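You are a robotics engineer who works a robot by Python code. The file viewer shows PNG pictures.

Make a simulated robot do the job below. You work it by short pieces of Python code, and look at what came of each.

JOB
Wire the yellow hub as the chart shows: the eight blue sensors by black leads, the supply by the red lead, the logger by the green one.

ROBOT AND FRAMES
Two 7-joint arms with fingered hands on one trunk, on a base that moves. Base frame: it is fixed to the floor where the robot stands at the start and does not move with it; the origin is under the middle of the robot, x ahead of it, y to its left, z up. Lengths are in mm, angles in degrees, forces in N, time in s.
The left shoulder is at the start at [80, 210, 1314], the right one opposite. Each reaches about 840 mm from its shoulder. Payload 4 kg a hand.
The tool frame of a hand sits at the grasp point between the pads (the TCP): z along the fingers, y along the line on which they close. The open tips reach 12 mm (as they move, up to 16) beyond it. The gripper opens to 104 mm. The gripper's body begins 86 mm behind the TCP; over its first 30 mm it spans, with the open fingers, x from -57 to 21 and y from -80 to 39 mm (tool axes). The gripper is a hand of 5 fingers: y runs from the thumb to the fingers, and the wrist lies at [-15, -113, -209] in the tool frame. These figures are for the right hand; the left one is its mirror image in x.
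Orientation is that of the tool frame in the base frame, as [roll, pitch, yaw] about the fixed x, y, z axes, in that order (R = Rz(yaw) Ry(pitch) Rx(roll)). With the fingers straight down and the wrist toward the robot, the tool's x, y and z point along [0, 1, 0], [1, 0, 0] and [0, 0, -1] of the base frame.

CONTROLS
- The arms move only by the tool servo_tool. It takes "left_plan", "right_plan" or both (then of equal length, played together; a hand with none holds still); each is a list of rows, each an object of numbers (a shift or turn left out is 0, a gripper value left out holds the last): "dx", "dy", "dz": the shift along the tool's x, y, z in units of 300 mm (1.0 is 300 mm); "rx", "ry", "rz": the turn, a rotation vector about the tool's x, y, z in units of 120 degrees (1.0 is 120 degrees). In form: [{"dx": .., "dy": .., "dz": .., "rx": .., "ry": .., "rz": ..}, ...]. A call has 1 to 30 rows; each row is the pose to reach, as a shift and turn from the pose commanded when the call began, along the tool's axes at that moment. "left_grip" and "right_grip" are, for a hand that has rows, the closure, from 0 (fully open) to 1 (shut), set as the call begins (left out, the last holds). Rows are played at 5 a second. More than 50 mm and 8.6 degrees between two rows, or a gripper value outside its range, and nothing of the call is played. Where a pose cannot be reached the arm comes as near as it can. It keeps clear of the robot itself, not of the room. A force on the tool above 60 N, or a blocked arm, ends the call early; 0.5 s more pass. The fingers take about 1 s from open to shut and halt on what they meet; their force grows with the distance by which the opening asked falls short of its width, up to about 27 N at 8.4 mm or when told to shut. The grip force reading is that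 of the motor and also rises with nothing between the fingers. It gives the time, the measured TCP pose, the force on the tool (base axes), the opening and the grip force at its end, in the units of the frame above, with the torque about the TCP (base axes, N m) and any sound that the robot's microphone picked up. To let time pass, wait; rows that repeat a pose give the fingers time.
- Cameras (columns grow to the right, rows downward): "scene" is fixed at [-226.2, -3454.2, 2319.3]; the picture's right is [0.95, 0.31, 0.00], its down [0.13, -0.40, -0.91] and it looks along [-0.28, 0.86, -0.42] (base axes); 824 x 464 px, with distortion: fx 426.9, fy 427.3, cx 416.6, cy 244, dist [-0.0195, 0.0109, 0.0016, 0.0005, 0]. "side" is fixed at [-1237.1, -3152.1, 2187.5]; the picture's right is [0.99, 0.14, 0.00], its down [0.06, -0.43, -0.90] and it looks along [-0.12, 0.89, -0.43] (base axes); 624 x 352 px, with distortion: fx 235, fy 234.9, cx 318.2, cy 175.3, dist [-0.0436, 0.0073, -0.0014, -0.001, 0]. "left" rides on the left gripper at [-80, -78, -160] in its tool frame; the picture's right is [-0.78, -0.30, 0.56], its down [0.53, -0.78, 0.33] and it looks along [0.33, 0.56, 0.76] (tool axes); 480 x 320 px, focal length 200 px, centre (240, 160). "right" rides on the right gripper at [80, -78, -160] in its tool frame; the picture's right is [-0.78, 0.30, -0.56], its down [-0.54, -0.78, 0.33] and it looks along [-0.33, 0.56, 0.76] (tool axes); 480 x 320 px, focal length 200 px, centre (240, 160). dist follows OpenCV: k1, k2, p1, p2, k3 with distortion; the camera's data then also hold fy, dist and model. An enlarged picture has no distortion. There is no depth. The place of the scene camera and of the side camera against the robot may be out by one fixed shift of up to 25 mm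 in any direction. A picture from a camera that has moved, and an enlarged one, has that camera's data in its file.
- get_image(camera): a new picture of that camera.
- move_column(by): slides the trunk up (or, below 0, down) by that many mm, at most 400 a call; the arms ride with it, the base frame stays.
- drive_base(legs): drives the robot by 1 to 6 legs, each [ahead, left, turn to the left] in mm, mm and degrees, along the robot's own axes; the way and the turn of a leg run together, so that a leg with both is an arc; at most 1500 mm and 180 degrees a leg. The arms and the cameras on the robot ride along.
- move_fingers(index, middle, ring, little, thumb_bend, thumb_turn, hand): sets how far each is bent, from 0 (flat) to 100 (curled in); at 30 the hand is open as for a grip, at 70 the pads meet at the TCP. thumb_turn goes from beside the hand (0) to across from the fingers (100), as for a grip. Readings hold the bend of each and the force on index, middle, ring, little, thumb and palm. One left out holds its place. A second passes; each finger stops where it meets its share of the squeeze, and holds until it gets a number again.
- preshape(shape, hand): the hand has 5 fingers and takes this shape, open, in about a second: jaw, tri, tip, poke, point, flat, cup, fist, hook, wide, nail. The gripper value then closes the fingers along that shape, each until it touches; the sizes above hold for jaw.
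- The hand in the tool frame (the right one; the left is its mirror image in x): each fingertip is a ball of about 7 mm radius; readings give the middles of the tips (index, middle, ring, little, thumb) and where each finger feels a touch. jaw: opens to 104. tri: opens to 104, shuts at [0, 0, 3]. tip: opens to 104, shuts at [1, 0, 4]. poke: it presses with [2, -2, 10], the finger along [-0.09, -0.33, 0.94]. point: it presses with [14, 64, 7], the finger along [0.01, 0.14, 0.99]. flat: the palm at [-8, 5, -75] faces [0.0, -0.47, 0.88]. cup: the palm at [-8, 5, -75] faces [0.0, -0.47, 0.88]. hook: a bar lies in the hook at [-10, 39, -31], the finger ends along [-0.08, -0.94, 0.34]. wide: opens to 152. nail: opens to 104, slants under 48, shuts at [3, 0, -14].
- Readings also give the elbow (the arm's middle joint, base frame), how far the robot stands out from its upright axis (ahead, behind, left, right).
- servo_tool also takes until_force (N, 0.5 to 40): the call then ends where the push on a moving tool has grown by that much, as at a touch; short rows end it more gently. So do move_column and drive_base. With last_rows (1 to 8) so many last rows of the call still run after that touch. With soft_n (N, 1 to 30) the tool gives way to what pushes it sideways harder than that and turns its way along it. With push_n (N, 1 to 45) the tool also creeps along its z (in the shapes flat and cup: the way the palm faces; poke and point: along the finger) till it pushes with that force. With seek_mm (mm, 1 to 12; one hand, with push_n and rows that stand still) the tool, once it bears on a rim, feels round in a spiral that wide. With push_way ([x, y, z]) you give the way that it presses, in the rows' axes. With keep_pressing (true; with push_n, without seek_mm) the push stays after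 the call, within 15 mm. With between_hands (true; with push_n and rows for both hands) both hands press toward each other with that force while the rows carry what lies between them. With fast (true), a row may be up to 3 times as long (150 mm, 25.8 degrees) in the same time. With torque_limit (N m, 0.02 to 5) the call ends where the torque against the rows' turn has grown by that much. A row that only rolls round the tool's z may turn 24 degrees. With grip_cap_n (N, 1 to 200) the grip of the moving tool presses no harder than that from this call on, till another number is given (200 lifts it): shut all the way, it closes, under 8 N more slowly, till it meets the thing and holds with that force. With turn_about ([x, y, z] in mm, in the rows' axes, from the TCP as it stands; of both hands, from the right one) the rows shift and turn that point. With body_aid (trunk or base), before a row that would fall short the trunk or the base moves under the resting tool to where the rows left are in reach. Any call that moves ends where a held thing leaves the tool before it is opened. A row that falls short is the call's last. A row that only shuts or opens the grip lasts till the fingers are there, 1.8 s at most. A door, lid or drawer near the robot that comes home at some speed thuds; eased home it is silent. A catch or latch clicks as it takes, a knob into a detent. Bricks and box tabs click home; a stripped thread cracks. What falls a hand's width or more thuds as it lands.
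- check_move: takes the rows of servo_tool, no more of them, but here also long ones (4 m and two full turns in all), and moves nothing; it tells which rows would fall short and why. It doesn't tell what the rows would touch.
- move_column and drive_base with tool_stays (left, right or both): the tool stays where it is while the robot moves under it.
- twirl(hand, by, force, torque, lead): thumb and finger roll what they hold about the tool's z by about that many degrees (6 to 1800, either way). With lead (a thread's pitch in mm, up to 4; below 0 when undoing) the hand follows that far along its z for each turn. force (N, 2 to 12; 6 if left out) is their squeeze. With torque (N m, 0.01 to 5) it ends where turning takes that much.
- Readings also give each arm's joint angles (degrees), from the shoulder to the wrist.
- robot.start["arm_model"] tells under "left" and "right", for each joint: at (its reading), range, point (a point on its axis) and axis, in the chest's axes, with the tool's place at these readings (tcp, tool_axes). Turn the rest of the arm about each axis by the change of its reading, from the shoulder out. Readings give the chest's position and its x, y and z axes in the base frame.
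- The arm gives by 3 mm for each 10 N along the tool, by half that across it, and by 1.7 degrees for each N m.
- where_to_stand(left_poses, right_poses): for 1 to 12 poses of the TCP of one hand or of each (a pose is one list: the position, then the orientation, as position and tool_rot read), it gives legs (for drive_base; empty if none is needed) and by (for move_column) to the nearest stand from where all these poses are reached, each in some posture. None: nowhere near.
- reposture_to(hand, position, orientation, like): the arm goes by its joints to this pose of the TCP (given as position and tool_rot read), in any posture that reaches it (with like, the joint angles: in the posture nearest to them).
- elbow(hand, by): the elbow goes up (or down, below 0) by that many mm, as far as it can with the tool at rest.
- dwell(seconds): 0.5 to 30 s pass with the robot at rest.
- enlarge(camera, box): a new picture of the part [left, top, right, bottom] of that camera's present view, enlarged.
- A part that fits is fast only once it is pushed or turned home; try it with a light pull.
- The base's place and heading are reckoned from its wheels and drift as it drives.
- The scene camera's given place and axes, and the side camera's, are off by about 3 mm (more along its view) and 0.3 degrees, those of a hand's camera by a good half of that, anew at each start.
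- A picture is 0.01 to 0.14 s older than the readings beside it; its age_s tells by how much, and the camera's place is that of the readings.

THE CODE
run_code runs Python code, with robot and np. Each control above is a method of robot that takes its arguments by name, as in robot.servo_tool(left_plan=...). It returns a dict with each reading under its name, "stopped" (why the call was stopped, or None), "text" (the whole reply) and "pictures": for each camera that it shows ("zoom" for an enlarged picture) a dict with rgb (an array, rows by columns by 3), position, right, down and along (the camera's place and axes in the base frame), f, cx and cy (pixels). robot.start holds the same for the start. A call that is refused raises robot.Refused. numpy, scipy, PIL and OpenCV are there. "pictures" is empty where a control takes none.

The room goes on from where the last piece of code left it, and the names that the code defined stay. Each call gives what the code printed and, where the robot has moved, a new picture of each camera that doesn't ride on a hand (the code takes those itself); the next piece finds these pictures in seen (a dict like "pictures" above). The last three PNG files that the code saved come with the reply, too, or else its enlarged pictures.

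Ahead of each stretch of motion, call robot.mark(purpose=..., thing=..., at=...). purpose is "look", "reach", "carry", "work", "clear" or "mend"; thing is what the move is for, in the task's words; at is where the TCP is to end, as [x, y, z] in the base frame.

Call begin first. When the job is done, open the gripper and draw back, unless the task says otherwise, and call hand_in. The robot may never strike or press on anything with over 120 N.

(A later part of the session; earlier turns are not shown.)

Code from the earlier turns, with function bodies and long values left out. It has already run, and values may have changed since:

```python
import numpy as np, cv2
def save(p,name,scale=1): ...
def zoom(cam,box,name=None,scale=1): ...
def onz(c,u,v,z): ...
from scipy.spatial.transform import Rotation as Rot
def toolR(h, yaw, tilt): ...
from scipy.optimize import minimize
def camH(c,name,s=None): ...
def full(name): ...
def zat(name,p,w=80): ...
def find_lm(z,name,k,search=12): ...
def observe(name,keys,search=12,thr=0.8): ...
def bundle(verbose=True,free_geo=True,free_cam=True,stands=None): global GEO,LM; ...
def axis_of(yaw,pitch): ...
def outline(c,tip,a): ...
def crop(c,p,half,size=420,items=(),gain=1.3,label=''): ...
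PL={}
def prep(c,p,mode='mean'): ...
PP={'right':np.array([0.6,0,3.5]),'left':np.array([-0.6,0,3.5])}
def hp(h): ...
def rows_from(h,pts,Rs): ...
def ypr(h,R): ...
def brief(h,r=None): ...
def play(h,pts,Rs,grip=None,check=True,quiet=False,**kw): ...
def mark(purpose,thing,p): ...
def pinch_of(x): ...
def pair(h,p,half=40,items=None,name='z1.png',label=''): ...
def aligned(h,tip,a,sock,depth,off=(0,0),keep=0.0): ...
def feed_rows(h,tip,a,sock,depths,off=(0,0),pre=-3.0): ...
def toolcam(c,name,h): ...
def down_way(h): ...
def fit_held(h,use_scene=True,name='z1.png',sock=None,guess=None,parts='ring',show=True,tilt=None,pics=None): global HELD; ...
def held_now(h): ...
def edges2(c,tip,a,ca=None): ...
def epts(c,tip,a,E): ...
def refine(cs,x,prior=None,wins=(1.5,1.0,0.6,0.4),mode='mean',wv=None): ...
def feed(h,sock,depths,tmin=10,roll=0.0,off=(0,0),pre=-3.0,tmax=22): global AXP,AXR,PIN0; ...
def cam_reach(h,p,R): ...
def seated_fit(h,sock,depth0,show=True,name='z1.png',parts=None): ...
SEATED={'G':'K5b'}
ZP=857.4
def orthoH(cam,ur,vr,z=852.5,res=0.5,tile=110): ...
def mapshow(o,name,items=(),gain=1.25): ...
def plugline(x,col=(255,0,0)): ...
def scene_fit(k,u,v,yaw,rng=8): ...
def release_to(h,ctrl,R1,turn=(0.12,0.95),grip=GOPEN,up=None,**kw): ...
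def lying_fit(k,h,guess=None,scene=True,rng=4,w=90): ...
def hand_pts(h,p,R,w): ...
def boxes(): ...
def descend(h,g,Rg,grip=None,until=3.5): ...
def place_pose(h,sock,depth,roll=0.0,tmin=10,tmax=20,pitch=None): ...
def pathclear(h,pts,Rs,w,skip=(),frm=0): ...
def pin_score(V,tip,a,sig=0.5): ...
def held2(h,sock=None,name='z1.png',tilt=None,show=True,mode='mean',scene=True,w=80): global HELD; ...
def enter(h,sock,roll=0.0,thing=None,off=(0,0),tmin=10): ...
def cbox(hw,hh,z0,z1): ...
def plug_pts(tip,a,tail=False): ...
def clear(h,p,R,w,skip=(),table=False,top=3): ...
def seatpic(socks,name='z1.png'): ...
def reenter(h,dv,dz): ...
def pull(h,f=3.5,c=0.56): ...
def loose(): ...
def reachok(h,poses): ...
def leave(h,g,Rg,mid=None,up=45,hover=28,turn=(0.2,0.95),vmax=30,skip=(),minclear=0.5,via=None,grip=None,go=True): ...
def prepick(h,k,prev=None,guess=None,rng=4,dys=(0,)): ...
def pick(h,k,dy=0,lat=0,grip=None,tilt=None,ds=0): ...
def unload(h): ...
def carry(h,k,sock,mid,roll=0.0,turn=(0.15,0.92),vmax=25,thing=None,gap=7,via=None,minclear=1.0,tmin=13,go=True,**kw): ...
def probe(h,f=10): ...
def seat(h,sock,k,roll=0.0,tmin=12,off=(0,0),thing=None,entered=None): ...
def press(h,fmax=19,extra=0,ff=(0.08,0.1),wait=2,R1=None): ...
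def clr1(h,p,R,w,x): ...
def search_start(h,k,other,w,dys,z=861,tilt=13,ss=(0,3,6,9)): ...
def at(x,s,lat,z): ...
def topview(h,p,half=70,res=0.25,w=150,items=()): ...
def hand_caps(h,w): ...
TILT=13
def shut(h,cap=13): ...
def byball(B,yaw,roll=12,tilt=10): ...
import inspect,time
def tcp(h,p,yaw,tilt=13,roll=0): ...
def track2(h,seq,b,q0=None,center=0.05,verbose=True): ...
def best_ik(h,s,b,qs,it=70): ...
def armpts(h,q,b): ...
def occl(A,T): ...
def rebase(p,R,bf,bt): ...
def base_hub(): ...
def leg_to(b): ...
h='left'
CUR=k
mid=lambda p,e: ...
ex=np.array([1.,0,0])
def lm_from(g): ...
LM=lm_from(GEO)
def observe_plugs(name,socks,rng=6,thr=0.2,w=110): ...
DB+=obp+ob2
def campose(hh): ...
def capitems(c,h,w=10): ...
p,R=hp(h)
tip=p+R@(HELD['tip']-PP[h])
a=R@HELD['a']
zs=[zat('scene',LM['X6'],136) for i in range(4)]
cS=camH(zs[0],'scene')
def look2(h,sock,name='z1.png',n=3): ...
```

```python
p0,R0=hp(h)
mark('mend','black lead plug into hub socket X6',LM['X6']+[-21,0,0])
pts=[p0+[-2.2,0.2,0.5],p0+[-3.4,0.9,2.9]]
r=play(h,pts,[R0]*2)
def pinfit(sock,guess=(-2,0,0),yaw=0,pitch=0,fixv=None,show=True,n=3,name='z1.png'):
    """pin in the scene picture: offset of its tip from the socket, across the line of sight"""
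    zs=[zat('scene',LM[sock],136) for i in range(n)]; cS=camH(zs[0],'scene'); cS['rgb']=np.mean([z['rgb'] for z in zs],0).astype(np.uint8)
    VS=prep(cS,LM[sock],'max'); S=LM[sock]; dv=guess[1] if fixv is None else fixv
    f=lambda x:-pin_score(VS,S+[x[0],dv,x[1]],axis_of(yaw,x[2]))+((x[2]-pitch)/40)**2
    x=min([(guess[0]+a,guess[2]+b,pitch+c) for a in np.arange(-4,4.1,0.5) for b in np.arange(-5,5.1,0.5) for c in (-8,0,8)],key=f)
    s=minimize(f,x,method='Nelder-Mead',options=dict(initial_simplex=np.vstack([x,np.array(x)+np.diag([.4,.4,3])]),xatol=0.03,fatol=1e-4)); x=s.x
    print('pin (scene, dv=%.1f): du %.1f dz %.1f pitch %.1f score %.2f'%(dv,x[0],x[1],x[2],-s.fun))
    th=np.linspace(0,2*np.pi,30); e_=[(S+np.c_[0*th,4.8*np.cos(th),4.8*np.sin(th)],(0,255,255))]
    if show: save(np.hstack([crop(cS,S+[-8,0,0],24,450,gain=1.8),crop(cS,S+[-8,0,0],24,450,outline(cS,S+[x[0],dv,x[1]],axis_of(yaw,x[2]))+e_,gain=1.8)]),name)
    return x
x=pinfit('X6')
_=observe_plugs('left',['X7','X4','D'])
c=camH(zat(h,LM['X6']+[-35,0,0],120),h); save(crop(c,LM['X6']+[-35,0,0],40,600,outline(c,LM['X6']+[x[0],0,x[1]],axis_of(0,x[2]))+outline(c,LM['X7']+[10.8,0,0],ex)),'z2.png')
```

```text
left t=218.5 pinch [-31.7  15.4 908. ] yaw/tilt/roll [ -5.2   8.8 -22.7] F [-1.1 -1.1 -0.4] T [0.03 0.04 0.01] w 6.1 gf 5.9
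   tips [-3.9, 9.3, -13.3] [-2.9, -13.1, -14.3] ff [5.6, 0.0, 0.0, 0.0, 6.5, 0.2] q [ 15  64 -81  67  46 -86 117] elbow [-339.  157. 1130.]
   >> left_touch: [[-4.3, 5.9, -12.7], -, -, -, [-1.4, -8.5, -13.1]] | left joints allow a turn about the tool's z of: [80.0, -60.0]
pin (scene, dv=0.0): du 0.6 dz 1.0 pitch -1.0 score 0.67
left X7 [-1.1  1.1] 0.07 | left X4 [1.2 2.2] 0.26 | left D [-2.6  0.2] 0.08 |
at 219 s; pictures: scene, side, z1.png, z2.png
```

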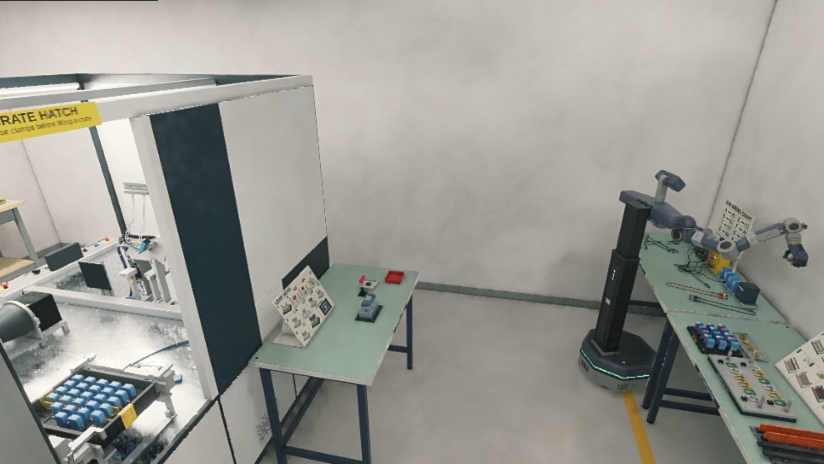

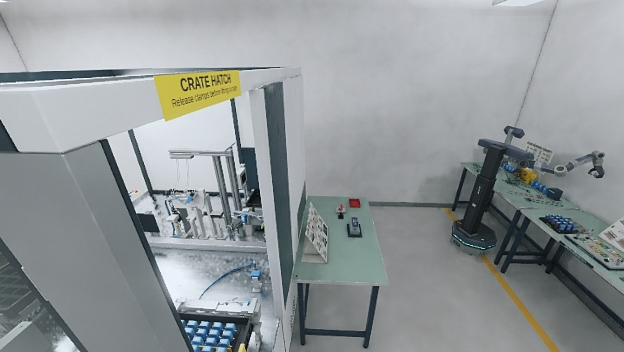

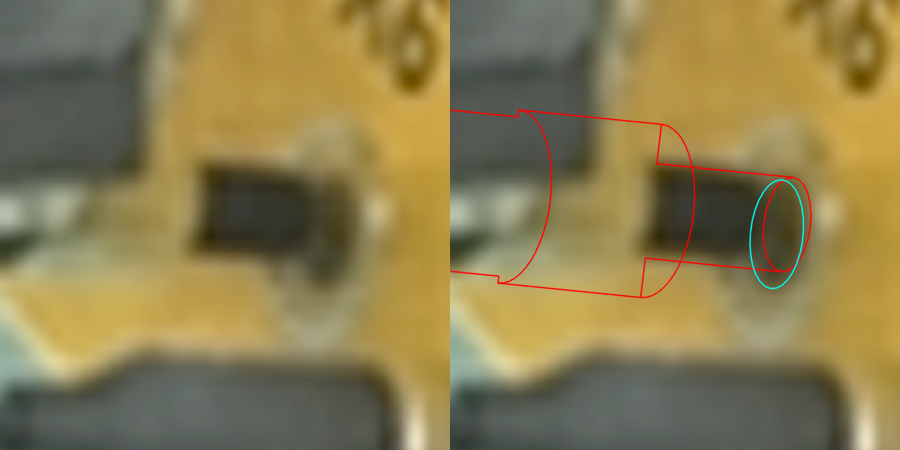

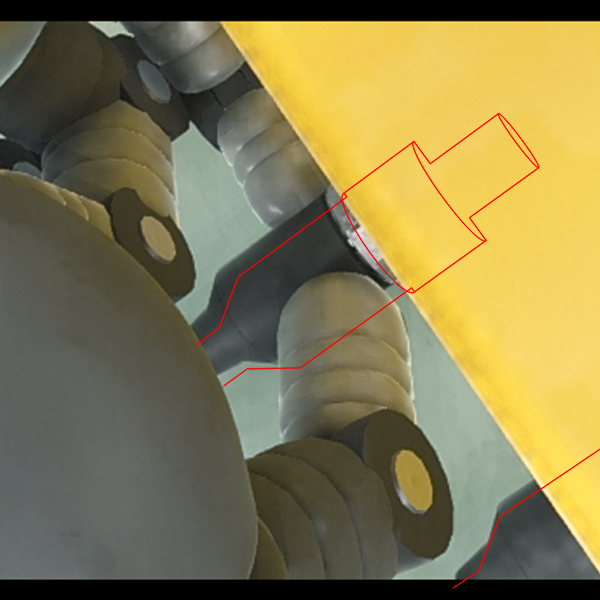

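```python
p0,R0=hp(h); AXP=p0+[2.9,-1.2,-0.5]; AXR=R0
mark('work','black lead plug into hub socket X6',AXP+[11,0,0])
pts=[AXP+[s,0,0] for s in (-2,-0.5,1,2.4,3.8,5.2)]
r=play(h,pts,[R0]*len(pts),until_force=4.5); print('depth',(hp(h)[0]-AXP).round(1))
look2(h,'X6')
```

```text
left t=221.4 pinch [-26.3  13.9 908. ] yaw/tilt/roll [ -5.2   8.8 -22.6] F [-1.5 -0.4 -0.4] T [-0.03 -0.03  0.04] w 5.9 gf 12.7
   tips [-3.4, 8.4, -12.7] [-3.5, -11.8, -15.7] ff [11.8, 0.0, 0.0, 0.0, 11.8, 0.0] q [ 14  64 -80  65  46 -85 116] elbow [-334.  155. 1133.]
   >> left_touch: [[-4.6, 6.6, -12.1], -, -, -, [-1.4, -8.1, -12.3]] | left joints allow a turn about the tool's z of: [80.0, -60.0] | stopped in row 6 (left hand): the force on the tool changed by as much as was asked; the commanded pose now lies on the row's line, as far along as the tool got
depth [ 2.5 -0.2  0.5]
at 222 s; pictures: scene, side, z1.png
```

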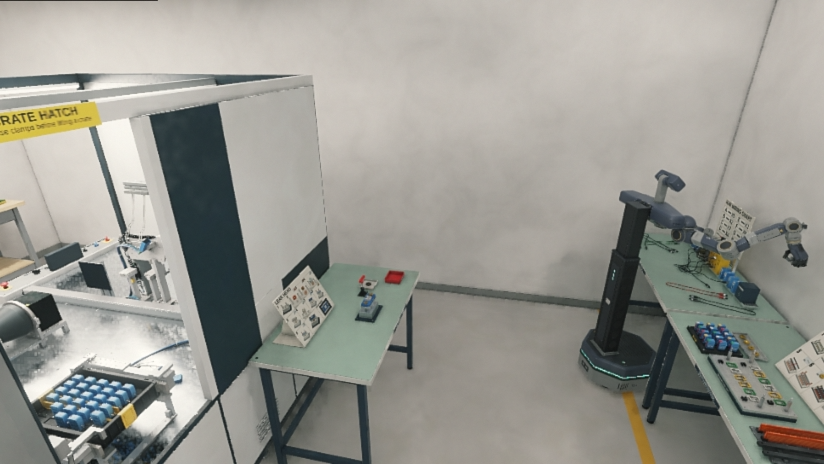

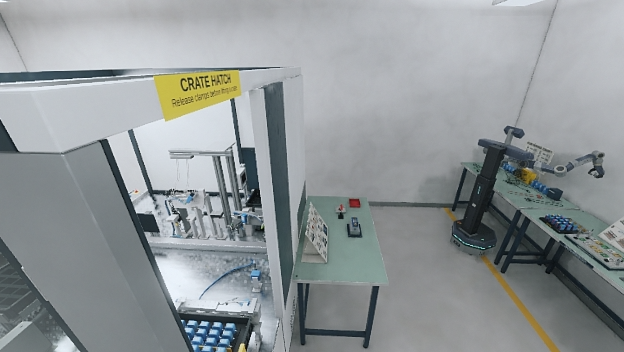

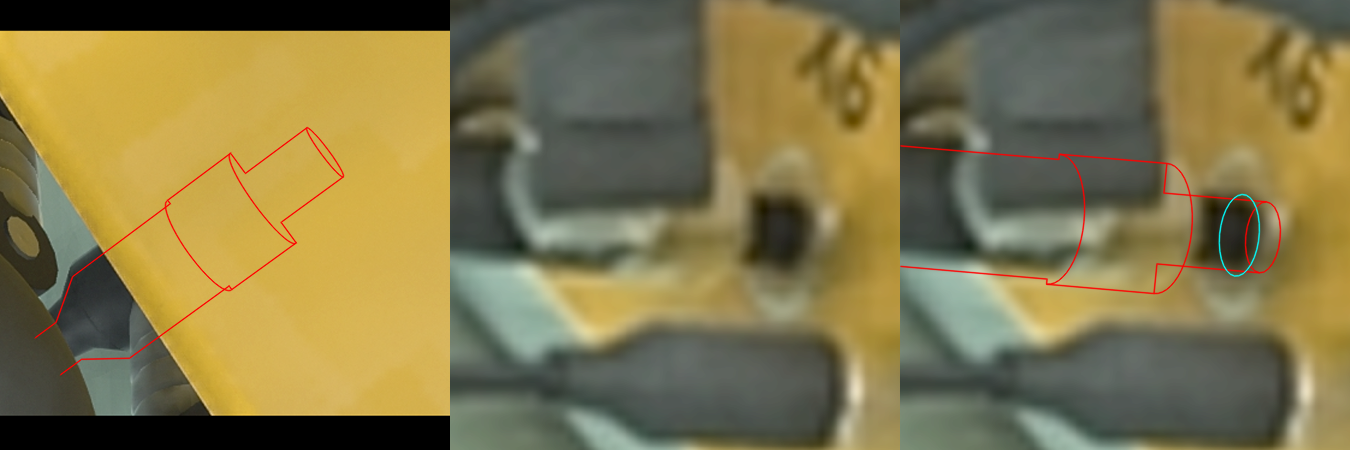

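```python
def rollR(h,roll,tilt,yaw=0):
    sg=1 if h=='right' else -1
    return Rot.from_euler('x',roll*sg,degrees=True).as_matrix()@toolR(h,yaw,tilt)
R1=rollR(h,23,10,-4); print(clear(h,AXP+[12,0,0],R1,10,skip=(CUR,)))
AXP=AXP+[-1,0,0]
ok=press(h,R1=R1)
if ok:
    f=pull(h)
look2(h,'X6')
```

```text
[(5.2, 'hub', 'index base'), (10.4, 'in X7', 'thumb mid'), (20.0, 'chart', 'camera')]
left t=225.3 pinch [-16.6  12.3 907.9] yaw/tilt/roll [  0.7  10.2 -23. ] F [-7.4 -0.2  0.4] T [ 0.03 -0.07  0.07] w 5.2 gf 26.7
   tips [-3.4, 8.4, -12.7] [-2.5, -11.1, -15.2] ff [26.0, 0.0, 0.0, 0.0, 26.8, 0.0] q [ 12  64 -79  62  45 -85 121] elbow [-328.  144. 1125.]
   >> left_touch: [[-3.2, 6.0, -11.8], -, -, -, [-0.7, -8.0, -13.1]] | left joints allow a turn about the tool's z of: [90.0, -60.0] | heard: snap | stopped in row 13 (left hand): the force on the tool changed by as much as was asked; the commanded pose now lies on the row's line, as far along as the tool got
depth 13.2 off axis [-1.9  0.4]
pull: mean force [ 4.6  0.8 -3.1] moved [-2.4  0.4 -1. ] depth 10.8 []
at 226 s; pictures: scene, side, z1.png
```

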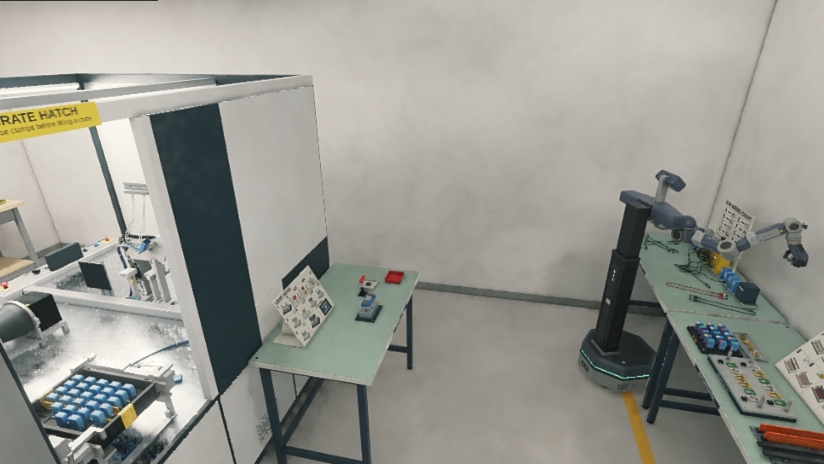

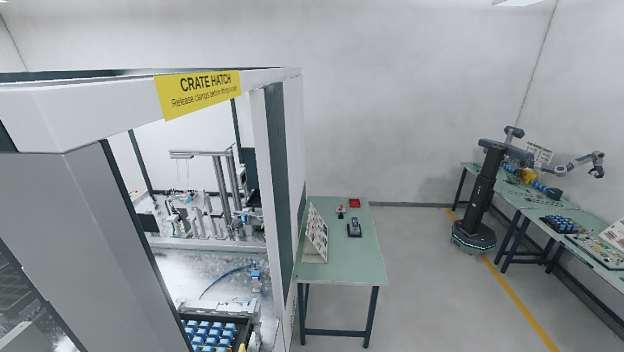

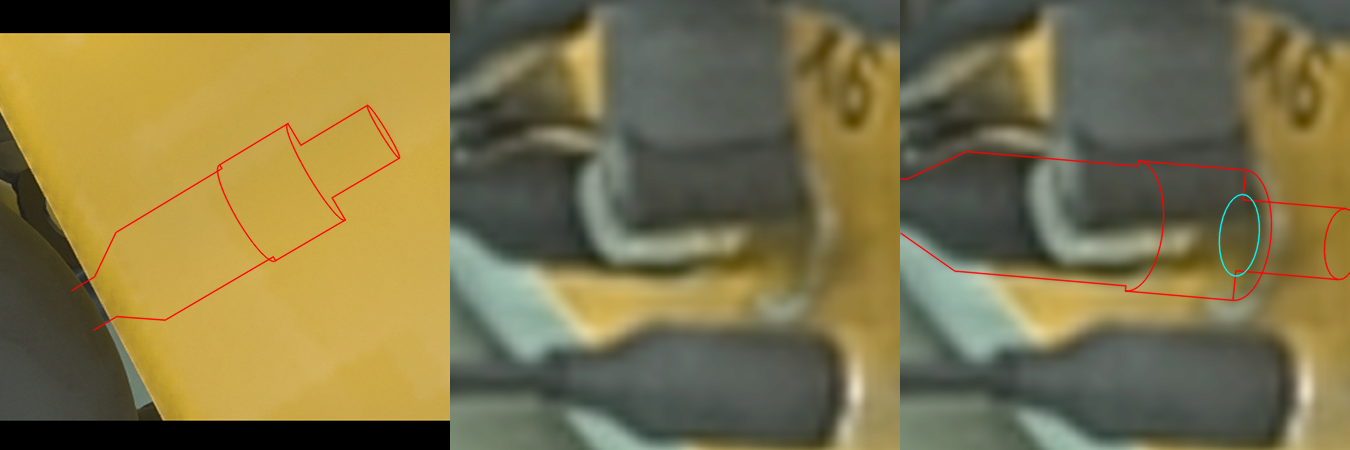

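```python
SEATED['X6']='K6b'
x=PL['K6a']; scene_fit('K6a',x[0],x[1],x[3],rng=12)
o=orthoH('scene',(-330,60),(-450,150),res=0.5); mapshow(o,'m1.png',loose())
save(full('left'),'z1.png',1.6); save(zoom('right',[0,150,240,310]),'z2.png',1.6)
```

```text
K6a [-104.6 -278.9  857.4  -78.    -2.4] 0.38
at 227 s; pictures: m1.png, z1.png, z2.png
```

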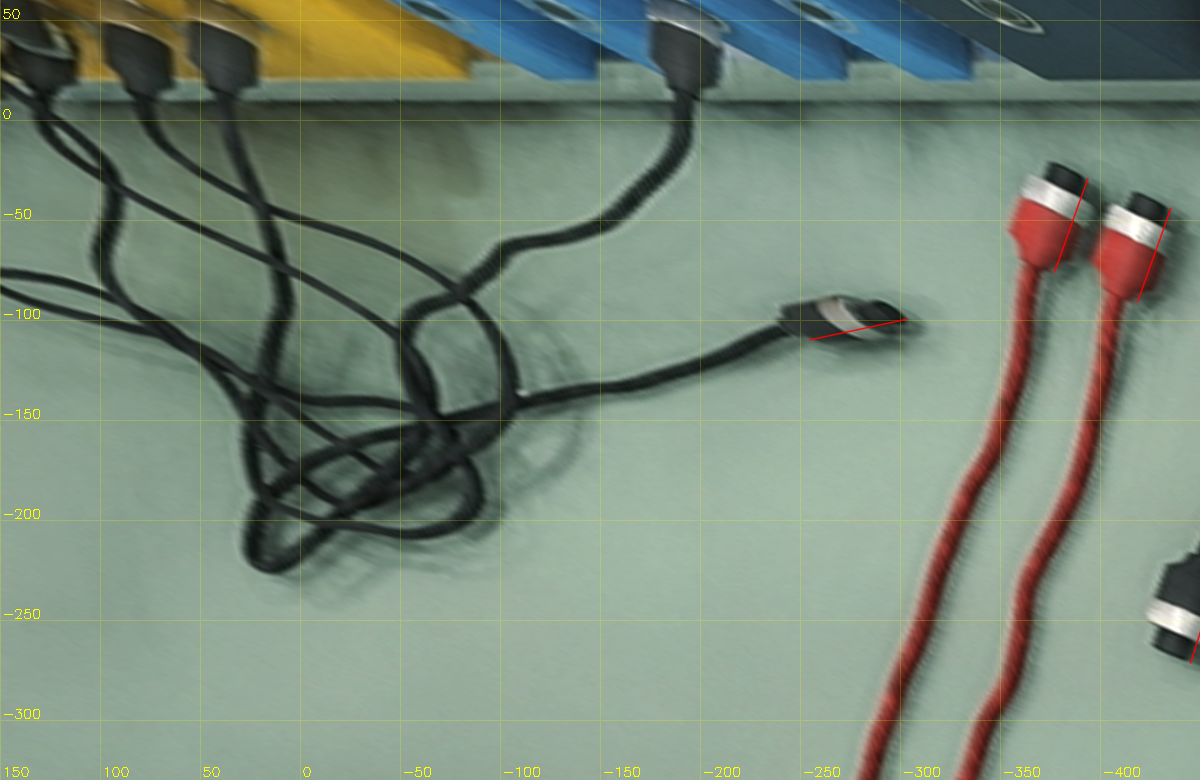

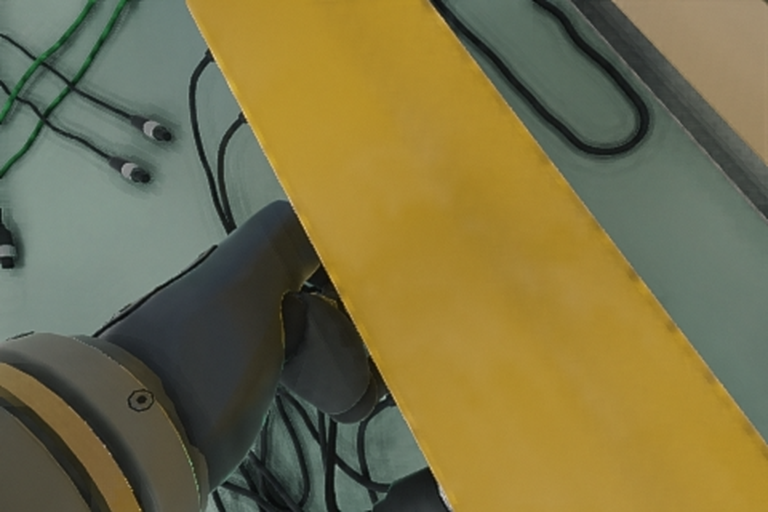

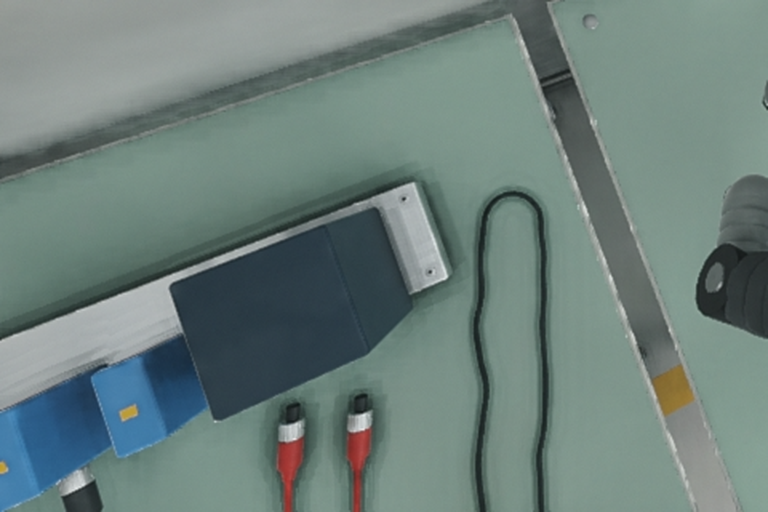

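```python
k='K6a'; g=pinch_of(PL[k]); Rg=toolR(h,PL[k][3]-10,TILT)
mark('reach','black lead plug for sensor F',g)
r=leave(h,g+[-8,-3,0],Rg,mid=[np.array([-110,30,1060.]),np.array([-170,-200,1050.]),g+[-15,0,130]],hover=68,vmax=34,skip=('in X6',))
prepick(h,k,'X6')
ob,ims=observe('left',[k_ for k_ in ('E','F','H','BUS','LOGGER','ledE','ledF','ledG','ledH')],search=6)
save(topview(h,np.array([-90,-265,857.]),half=70,res=0.2,w=150,items=loose()),'z2.png'); print(camH(full(h),h)['position'])
```

```text
rows 18 path clearance [(19.5, 'hub', 'index base', 1), (22.6, 'in X4', 'thumb mid', 2), (24.3, 'in G', 'index mid', 17)]
left t=232.8 pinch [-116.7 -275.2  927.3] yaw/tilt/roll [-88.   13.2  -0.1] F [ 0.4  1.  -0.2] T [-0.03  0.01 -0.01] w 20.7 gf 0.1
   tips [-2.2, 18.2, -13.3] [-2.1, -18.0, -15.0] ff [0.1, 0.0, 0.1, 0.0, 0.0, 0.0] q [ -5  67 -99  88  30 -66  94] elbow [-285.   76. 1152.]
   >> left joints allow a turn about the tool's z of: [50.0, -140.0]
K6a two views [-104.4 -280.2  857.5  -80.5    0.7] 0.35 | hand camera [-105.3 -280.3  859.7  -80.9    2. ] good 0.89
footprint 0 [(21.5, 'in G', 'index base'), (46.5, 'rail', 'index base'), (47.8, 'F', 'index base')]
left E 0.34 [2.6 7. ] | left F 0.42 [6.6 4.6] | left H 0.91 [-0.2  0.8] | left BUS 0.88 [-1. -0.] | left LOGGER 0.57 [-0.  1.] | left ledE 0.93 [-0.2  0.4] | left ledF 0.91 [-0.   0.6] | left ledG 0.9 [-0.   0.8] | left ledH 0.9 [-0.2  1. ] | 
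[-190.66042791 -320.90963375 1088.1685573 ]
at 233 s; pictures: scene, side, z1.png, z2.png
```

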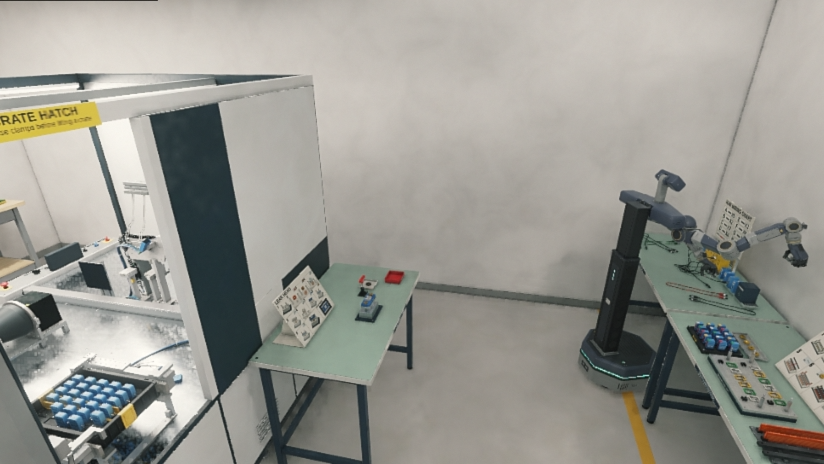

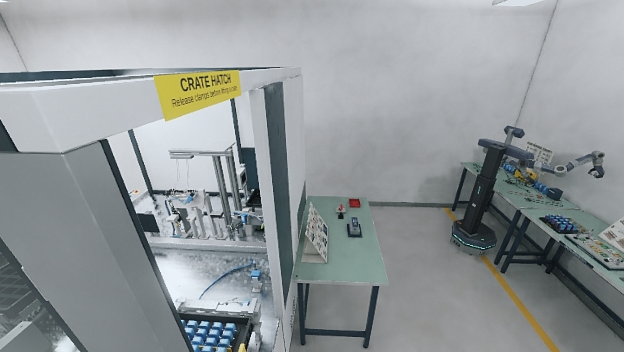

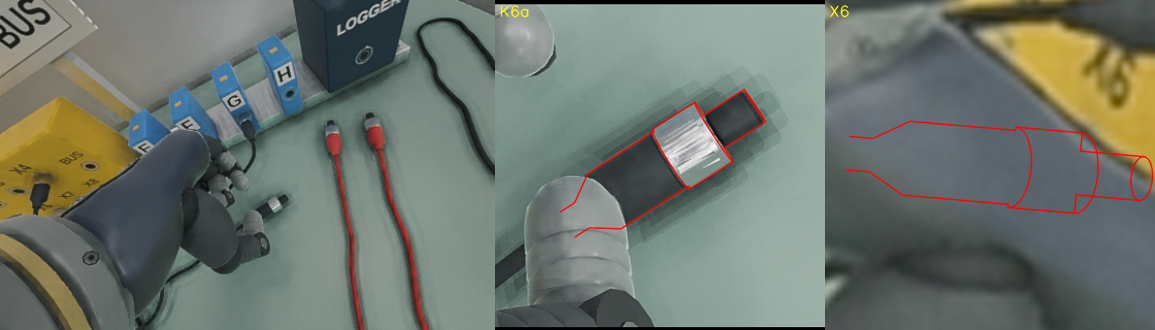

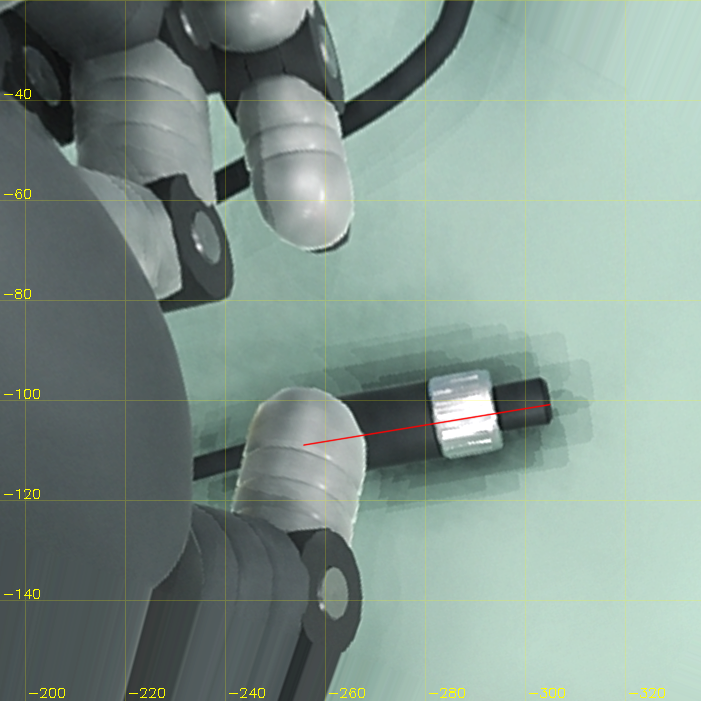

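```python
DB+=ob; bundle(free_geo=False,verbose=False)
CUR=k; x=PL[k]; x[2]=ZP; g=pinch_of(x); a=axis_of(x[3],0); n=np.array([-a[1],a[0],0]); Rg=toolR(h,x[3]-8,TILT)
prof=[(919,-14),(910,-16),(901,-16),(893,-16),(886,-14),(880,-10),(876,-5.5),(873.5,-1.5),(870,0)]
pts=[np.r_[(g+l*n)[:2],z] for z,l in prof]
print(pathclear(h,pts,[Rg]*len(pts),21))
r=play(h,pts,[Rg]*len(pts))
pair(h,g,45)
```

```text
[(6.3, 'K6a', 'thumb tip', 8), (12.3, 'in G', 'index mid', 2), (47.1, 'G', 'index base', 8)]
left t=235.0 pinch [-103.6 -275.3  871.2] yaw/tilt/roll [-88.4  13.1  -0.3] F [-1.  -0.   0.3] T [ 0.01 -0.1   0.04] w 21.0 gf 0.1
   tips [-2.2, 18.2, -13.3] [-2.1, -18.0, -15.0] ff [0.0, 0.0, 0.0, 0.0, 0.0, 0.1] q [  -7   62 -102   79   25  -58   94] elbow [-294.   68. 1126.]
   >> left joints allow a turn about the tool's z of: [140.0, -110.0]
at 235 s; pictures: scene, side, z1.png
```

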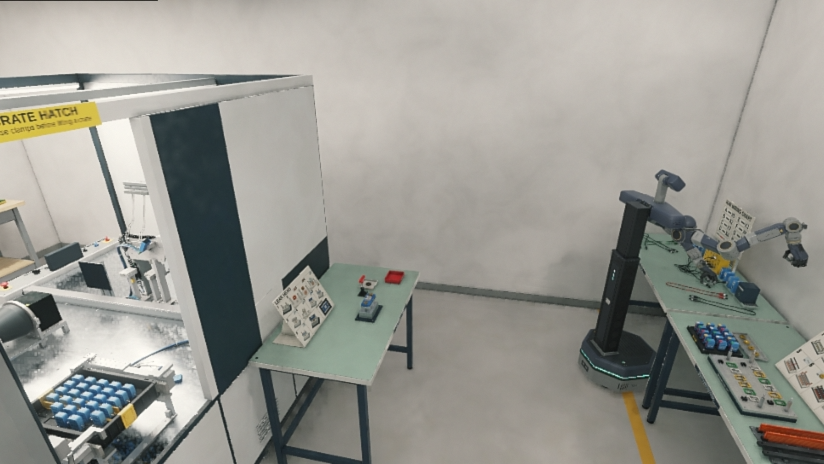

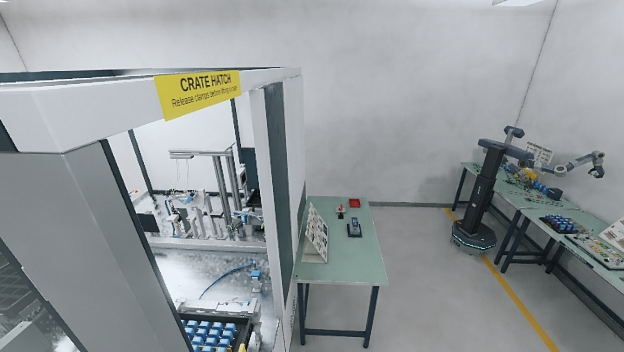

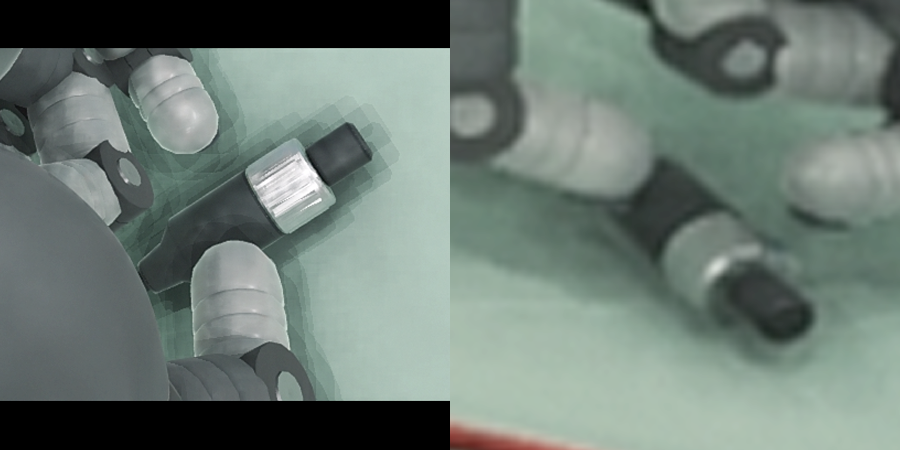

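```python
im=lying_fit(k,h); print(pinch_of(PL[k]).round(1))
print(pick(h,k,dy=-6))
```

```text
K6a two views [-105.2 -281.   857.6  -79.9    0.1] 0.3 | hand camera [-105.5 -281.1  858.2  -80.9    2.1] good 0.86
[-106.3 -275.1  857.9]
left t=236.6 pinch [-108.2 -274.5  858.2] yaw/tilt/roll [-86.5  12.9   0.4] F [ 0.2 -0.2  1.6] T [ 0.01 -0.06 -0.01] w 20.8 gf 0.0
   tips [-2.3, 17.4, -14.2] [-1.7, -18.6, -15.2] ff [0.0, 0.1, 0.0, 0.0, 0.0, 0.0] q [  -8   60 -102   79   22  -59   98] elbow [-297.   65. 1122.]
   >> left joints allow a turn about the tool's z of: [140.0, -110.0] | stopped in row 6 (left hand): the force on the tool changed by as much as was asked; the commanded pose now lies on the row's line, as far along as the tool got
left t=238.8 pinch [-107.7 -274.   858.6] yaw/tilt/roll [-86.5  12.9   0.4] F [0.2 0.6 3.4] T [ 0.   -0.06  0.  ] w 9.3 gf 13.0
   tips [-3.3, 10.1, -13.9] [-1.7, -13.6, -15.2] ff [12.0, 0.1, 0.0, 0.0, 12.2, 0.1] q [  -7   60 -102   79   22  -59   98] elbow [-294.   65. 1116.]
   >> left_mean force: [-0.12, -0.24, 2.06] | left_touch: [[-4.0, 6.3, -14.4], -, -, -, [-2.5, -8.1, -15.0]] | right_mean force: [0.24, -0.14, 0.82] | left joints allow a turn about the tool's z of: [140.0, -110.0]
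held: tip [-105.8 -306.5  859.4] yaw,pitch [-85.1   0. ] good 0.86 grip pt [-0.9 -0.8] s 32.7 in-hand yaw,pitch [ 1.3 12.9]  
True
at 239 s; pictures: scene, side, z1.png
```

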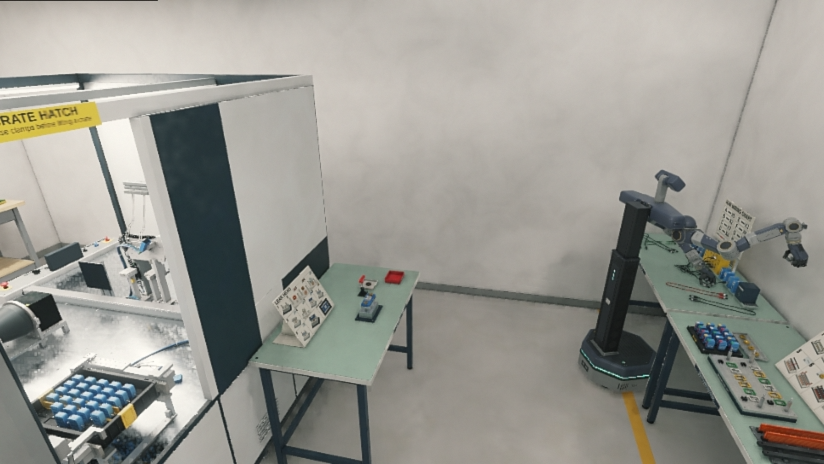

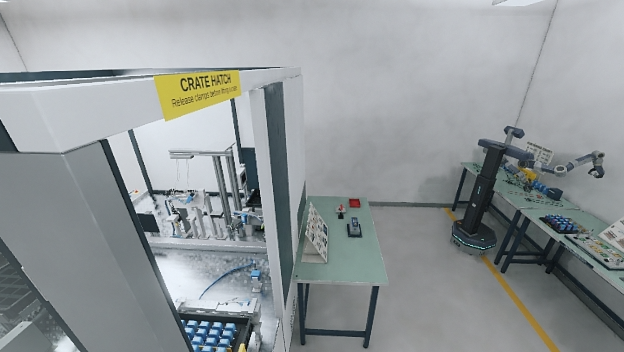

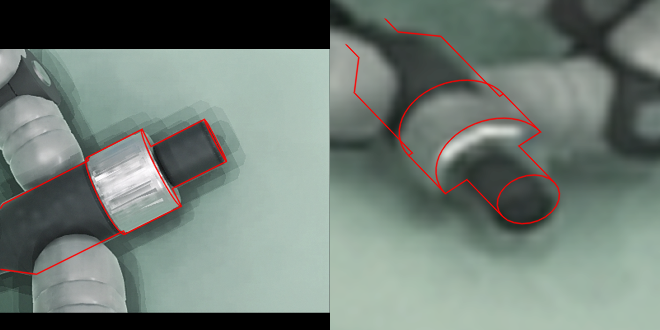

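```python
mid=lambda p,e:[p+[-30,0,25],p+[-50,5,110],e+[-45,-5,85],e+[-8,0,18]]
pts,Rs=carry(h,k,'F',mid,roll=18,go=False,vmax=22,turn=(0.25,0.9)); print(np.round(pts[::2],0))
carry(h,k,'F',mid,roll=18,vmax=22,turn=(0.25,0.9),thing='black lead plug to sensor F')
ob,ims=observe('left',['ledE','ledF','ledG','ledH'],search=6); obp=observe_plugs('left',['G','X8','X4'])
```

```text
rows 18 path clearance [(20.0, 'in G', 'index mid', 2), (30.9, 'F', 'thumb tip', 17), (32.7, 'E', 'index base', 17)]
[[-112. -274.  863.]
 [-128. -272.  894.]
 [-128. -266.  925.]
 [-119. -260.  942.]
 [-106. -253.  950.]
 [ -90. -247.  950.]
 [ -73. -242.  943.]
 [ -56. -237.  928.]
 [ -41. -235.  907.]]
rows 18 path clearance [(20.0, 'in G', 'index mid', 2), (30.9, 'F', 'thumb tip', 17), (32.7, 'E', 'index base', 17)]
left t=242.9 pinch [ -39.6 -233.9  903.1] yaw/tilt/roll [  2.8  12.8 -17.6] F [ 0.5  1.  -0.2] T [-0.   -0.02  0.01] w 8.8 gf 13.2
   tips [-3.3, 10.1, -13.9] [-1.7, -13.6, -15.2] ff [11.9, 0.1, 0.0, 0.1, 11.9, 0.1] q [-30  64 -68  46  35 -94 146] elbow [-283.  -35. 1127.]
   >> left_touch: [[-3.0, 5.5, -13.0], -, -, -, [-2.0, -8.1, -15.1]] | left joints allow a turn about the tool's z of: [240.0, -50.0]
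held: tip [  -5.5 -237.5  906.1] yaw,pitch [-4.2  1.7] good 0.79 grip pt [-1.6 -1.6] s 34.6 in-hand yaw,pitch [-3.3 12.7] scene: +4.5 along the ray (score 0.35) unused tip-socket [-5.5 -2.   1.6]
left ledE 0.91 [-0.6 -1.8] | left ledF 0.9 [-0.4 -1.8] | left ledG 0.9 [-0.2 -1.8] | 
left G [1.  1.8] 0.26 | left X8 [1.2 1.4] 0.30 |
at 243 s; pictures: scene, side, z1.png
```

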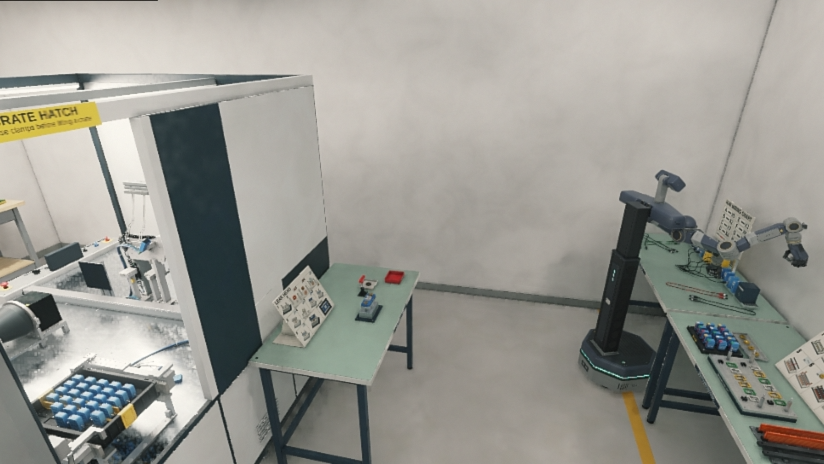

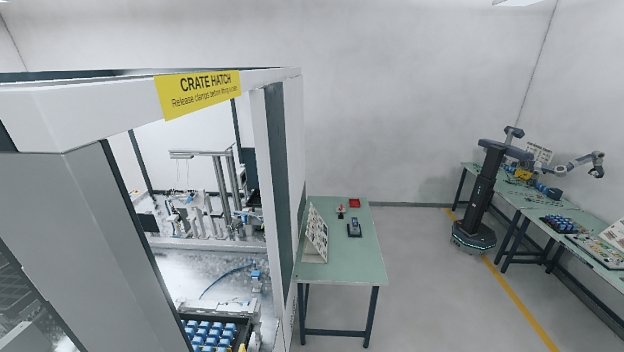

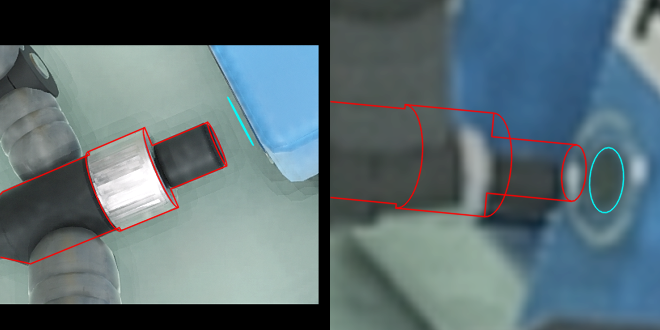

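```python
DB+=ob+obp; bundle(free_geo=False)
src=inspect.getsource(held2)
src=src.replace("def held2(h,sock=None,name='z1.png',tilt=None,show=True,mode='mean',scene=True,w=80):","def held2(h,sock=None,name='z1.png',tilt=None,show=True,mode='mean',scene=True,w=80,shift=(0,0,0),fixd=None):")
src=src.replace("c=camH(zat(h,m0,w),h); V=prep","c=camH(zat(h,m0,w),h); c['position']=c['position']+np.array(shift,float); p_=p; p=p+np.array(shift,float); m0=m0+np.array(shift,float); V=prep")
src=src.replace("cS=camH(zat('scene',m0,136),'scene');","zs=[zat('scene',m0,136) for i in range(3)]; cS=camH(zs[0],'scene'); cS['rgb']=np.mean([z['rgb'] for z in zs],0).astype(np.uint8);")
src=src.replace("ds=np.arange(-4.5,4.51,0.25)","ds=np.arange(-3,9.01,0.25)")
src=src.replace("        if sc[j]>0.3 and 0<j<len(ds)-1:\n            t1=tip+ds[j]*d*0.85","        if fixd is not None or (sc[j]>0.3 and 0<j<len(ds)-1):\n            t1=tip+(ds[j] if fixd is None else fixd)*d")
src=src.replace("[((x[:3]+15*a-t1)@d)/0.5]*12","[((x[:3]+15*a-t1)@d)/0.5]*60")
src=src.replace("g,at=gp(x); tt=R.T@(tip-p)+PP[h]","g,at=gp(x); tt=R.T@(tip-p)+PP[h]; s_=np.linalg.norm(tt-g); tt=R.T@(tip-p_)+PP[h]").replace("'s %.1f'%np.linalg.norm(tt-g)","'s %.1f'%s_")
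import linecache
def define(src,tag):
    fn='<def %s %f>'%(tag,time.time()); linecache.cache[fn]=(len(src),None,src.splitlines(True),fn); exec(compile(src,fn,'exec'),globals())
define(src,'held2')
def local(h,sock):
    """shift of the hand camera (hub frame) from lamps and seated plugs near the socket"""
    v0=LM[sock][1]; D=[];Wt=[]
    for k_ in [k_ for k_ in LM if k_.startswith('led') and abs(LM[k_][1]-v0)<200]:
        z=zat(h,LM[k_])
        if z is None: continue
        uv,sc,ab,im=find_lm(z,h,k_,5); hh,ww=z['rgb'].shape[:2]
        if sc>0.85 and 8<uv[0]<ww-8 and 8<uv[1]<hh-8:
            q=onz(camH(z,h),uv[0],uv[1],LM[k_][2]); D.append((q-LM[k_])[:2]); Wt.append(2.0); print(k_,D[-1].round(1),end=' | ')
    for o_ in observe_plugs(h,[s for s in SEATED if abs(LM[s][1]-v0)<130],rng=4):
        c=camH(dict(o_['c']),h); q=onz(c,o_['uv'][0],o_['uv'][1],LM[o_['k']][2]); D.append((q-LM[o_['k']])[:2]); Wt.append(1.0)
    d=np.average(D,axis=0,weights=Wt) if D else np.zeros(2); print('local shift',(-d).round(1)); return np.r_[-d,0]
sh=local(h,'F'); held2(h,'F',shift=sh)
```

```text
n 155 rms 0.14 max 1.09 pG GEO [ 42.92 904.55 967.46 103.8  919.48 949.41 173.66  61.89 449.48  23.09 949.91  -0.05] sd z 0.0
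left [-0.01 -0.02 -0.   -0.1  -1.42 -0.06] [0.05 0.03 0.04 0.31 0.33 0.22]
right [ 0.16  0.09 -0.06  0.16 -0.57  0.56] [0.05 0.04 0.04 0.39 0.36 0.24]
HUB [ 980.38 -190.09    5.54    0.  ] [0.32 0.29 0.05] last pic noise [(('left', 242.9), [-0.04, 0.01, -0.0, -0.51, 0.49, 0.31])]
ledE [1.  0.2] | ledF [1. 0.] | ledG [0.8 0. ] | left G [0.2 1.4] 0.26 | 
local shift [-0.8 -0.3]
held: tip [  -7.6 -237.9  903.6] yaw,pitch [-4.4  1.4] good 0.65 grip pt [-0.5  0.5] s 33.1 in-hand yaw,pitch [-3.3 13. ] scene: +2.8 along the ray (score 0.50) tip-socket [-7.6 -2.3 -0.9]
at 243 s; pictures: z1.png
```

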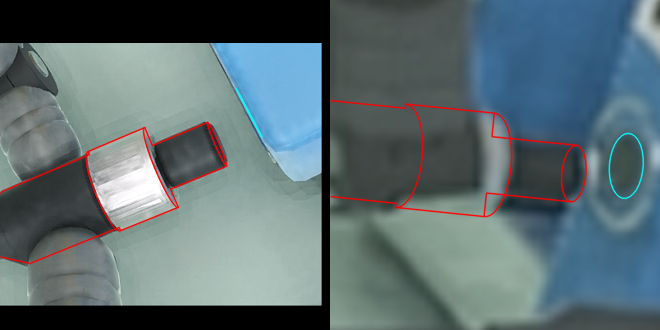

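```python
print(reachok(h,[(place_pose(h,'F',24,18)[0],place_pose(h,'F',24,18)[1])]))
ok=seat(h,'F',k,roll=18,off=(0,0.4),thing='black lead plug into sensor F')
look2(h,'F')
```

```text
every row is in reach
clearance at home [(9.8, 'F', 'thumb tip'), (15.4, 'E', 'index base'), (17.8, 'G', 'thumb mid')]
left t=245.3 pinch [ -28.2 -235.5  904.9] yaw/tilt/roll [  7.2  11.2 -18.3] F [0.4 0.3 1. ] T [ 0.02 -0.01 -0.02] w 8.8 gf 12.6
   tips [-3.3, 10.1, -13.9] [-1.7, -13.6, -15.2] ff [12.7, 0.0, 0.1, 0.0, 12.3, 0.1] q [-33  66 -66  38  37 -94 146] elbow [-281.  -56. 1134.]
   >> left_touch: [[-3.4, 6.7, -14.6], -, -, -, [-3.0, -8.0, -14.5]] | left joints allow a turn about the tool's z of: [230.0, -30.0] | stopped in row 8 (left hand): the force on the tool changed by as much as was asked; the commanded pose now lies on the row's line, as far along as the tool got
depth 4.2 off axis [-0.9 -0.3]
left t=248.5 pinch [ -20.5 -235.8  905.7] yaw/tilt/roll [  7.7  10.7 -18.2] F [-6.7  2.  -1.4] T [-0.02 -0.15  0.01] w 7.8 gf 27.1
   tips [-2.6, 10.7, -12.8] [-1.4, -12.3, -16.3] ff [26.7, 0.1, 0.0, 0.0, 24.5, 0.0] q [-35  68 -64  33  37 -92 144] elbow [-280.  -69. 1142.]
   >> left_touch: [[-2.2, 6.9, -13.3], -, -, -, [-0.9, -7.2, -16.2]] | left joints allow a turn about the tool's z of: [220.0, -20.0] | heard: snap | stopped in row 13 (left hand): the force on the tool changed by as much as was asked; the commanded pose now lies on the row's line, as far along as the tool got
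depth 11.9 off axis [-1.2  0.5]
pull: mean force [ 3.1 -0.6 -1.3] moved [0.4 0.6 1. ] depth 12.3 []
SEATED F
at 249 s; pictures: scene, side, z1.png
```

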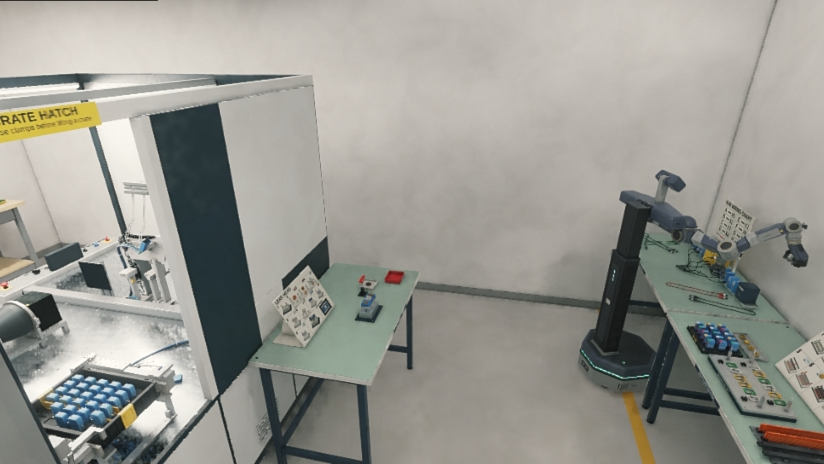

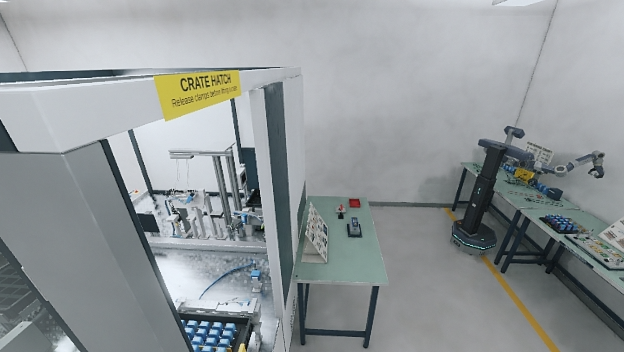

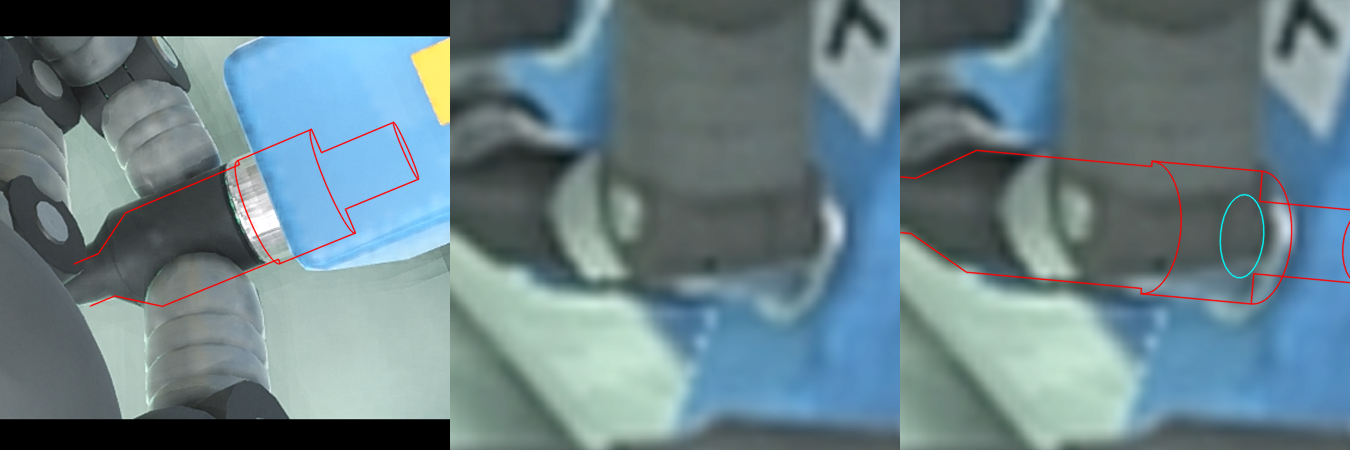

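```python
k='K7a'; x=PL[k]; a=axis_of(x[3],0); n=np.array([-a[1],a[0],0])
for dy in (10,15,20,25,30):
    print(dy,[(lat,ds,clr1(h,pinch_of(x)+lat*n-ds*a,toolR(h,x[3]+dy,TILT),21,PL['K7b'])[0],clr1(h,pinch_of(x)+lat*n-ds*a,toolR(h,x[3]+dy,TILT),21,x)[0]) for lat in (0,-1.5) for ds in (0,2)])
g=pinch_of(x); Rg=toolR(h,x[3]+24,TILT)
pts,Rs=leave(h,g,Rg,mid=[np.array([-120,-260,1020.]),g+[10,30,130]],hover=30,vmax=34,skip=('in F',),via=[toolR(h,-85,TILT)],turn=(0.12,0.95),go=False)
print(robot.check_move(left_plan=rows_from(h,pts,Rs))['text'][:300])
```

```text
10 [(0, 0, -7.5, 0.2), (0, 2, -7.0, 1.2), (-1.5, 0, -6.2, 0.1), (-1.5, 2, -5.9, 1.0)]
15 [(0, 0, -5.9, 0.1), (0, 2, -4.8, 1.1), (-1.5, 0, -4.7, 0.1), (-1.5, 2, -3.8, 1.1)]
20 [(0, 0, -3.4, 0.1), (0, 2, -2.3, 1.1), (-1.5, 0, -2.3, 0.2), (-1.5, 2, -1.1, 1.0)]
25 [(0, 0, -0.7, -0.0), (0, 2, 0.0, 0.2), (-1.5, 0, 0.5, 0.4), (-1.5, 2, 1.3, 0.4)]
30 [(0, 0, 1.8, -0.8), (0, 2, 2.7, -0.7), (-1.5, 0, 3.1, -0.4), (-1.5, 2, 3.9, -0.2)]
rows 29 path clearance [(18.1, 'K7a', 'thumb tip', 28), (19.1, 'K7b', 'index mid', 28), (25.8, 'F', 'thumb tip', 1)]
every row is in reach
left fingertips at the last pose, as now bent (base frame): [[782.0, -677.0, 886.0], [800.0, -659.0, 928.0], [817.0, -653.0, 931.0], [828.0, -650.0, 932.0], [779.0, -655.0, 888.0]]
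at 249 s; pictures: scene, side
```

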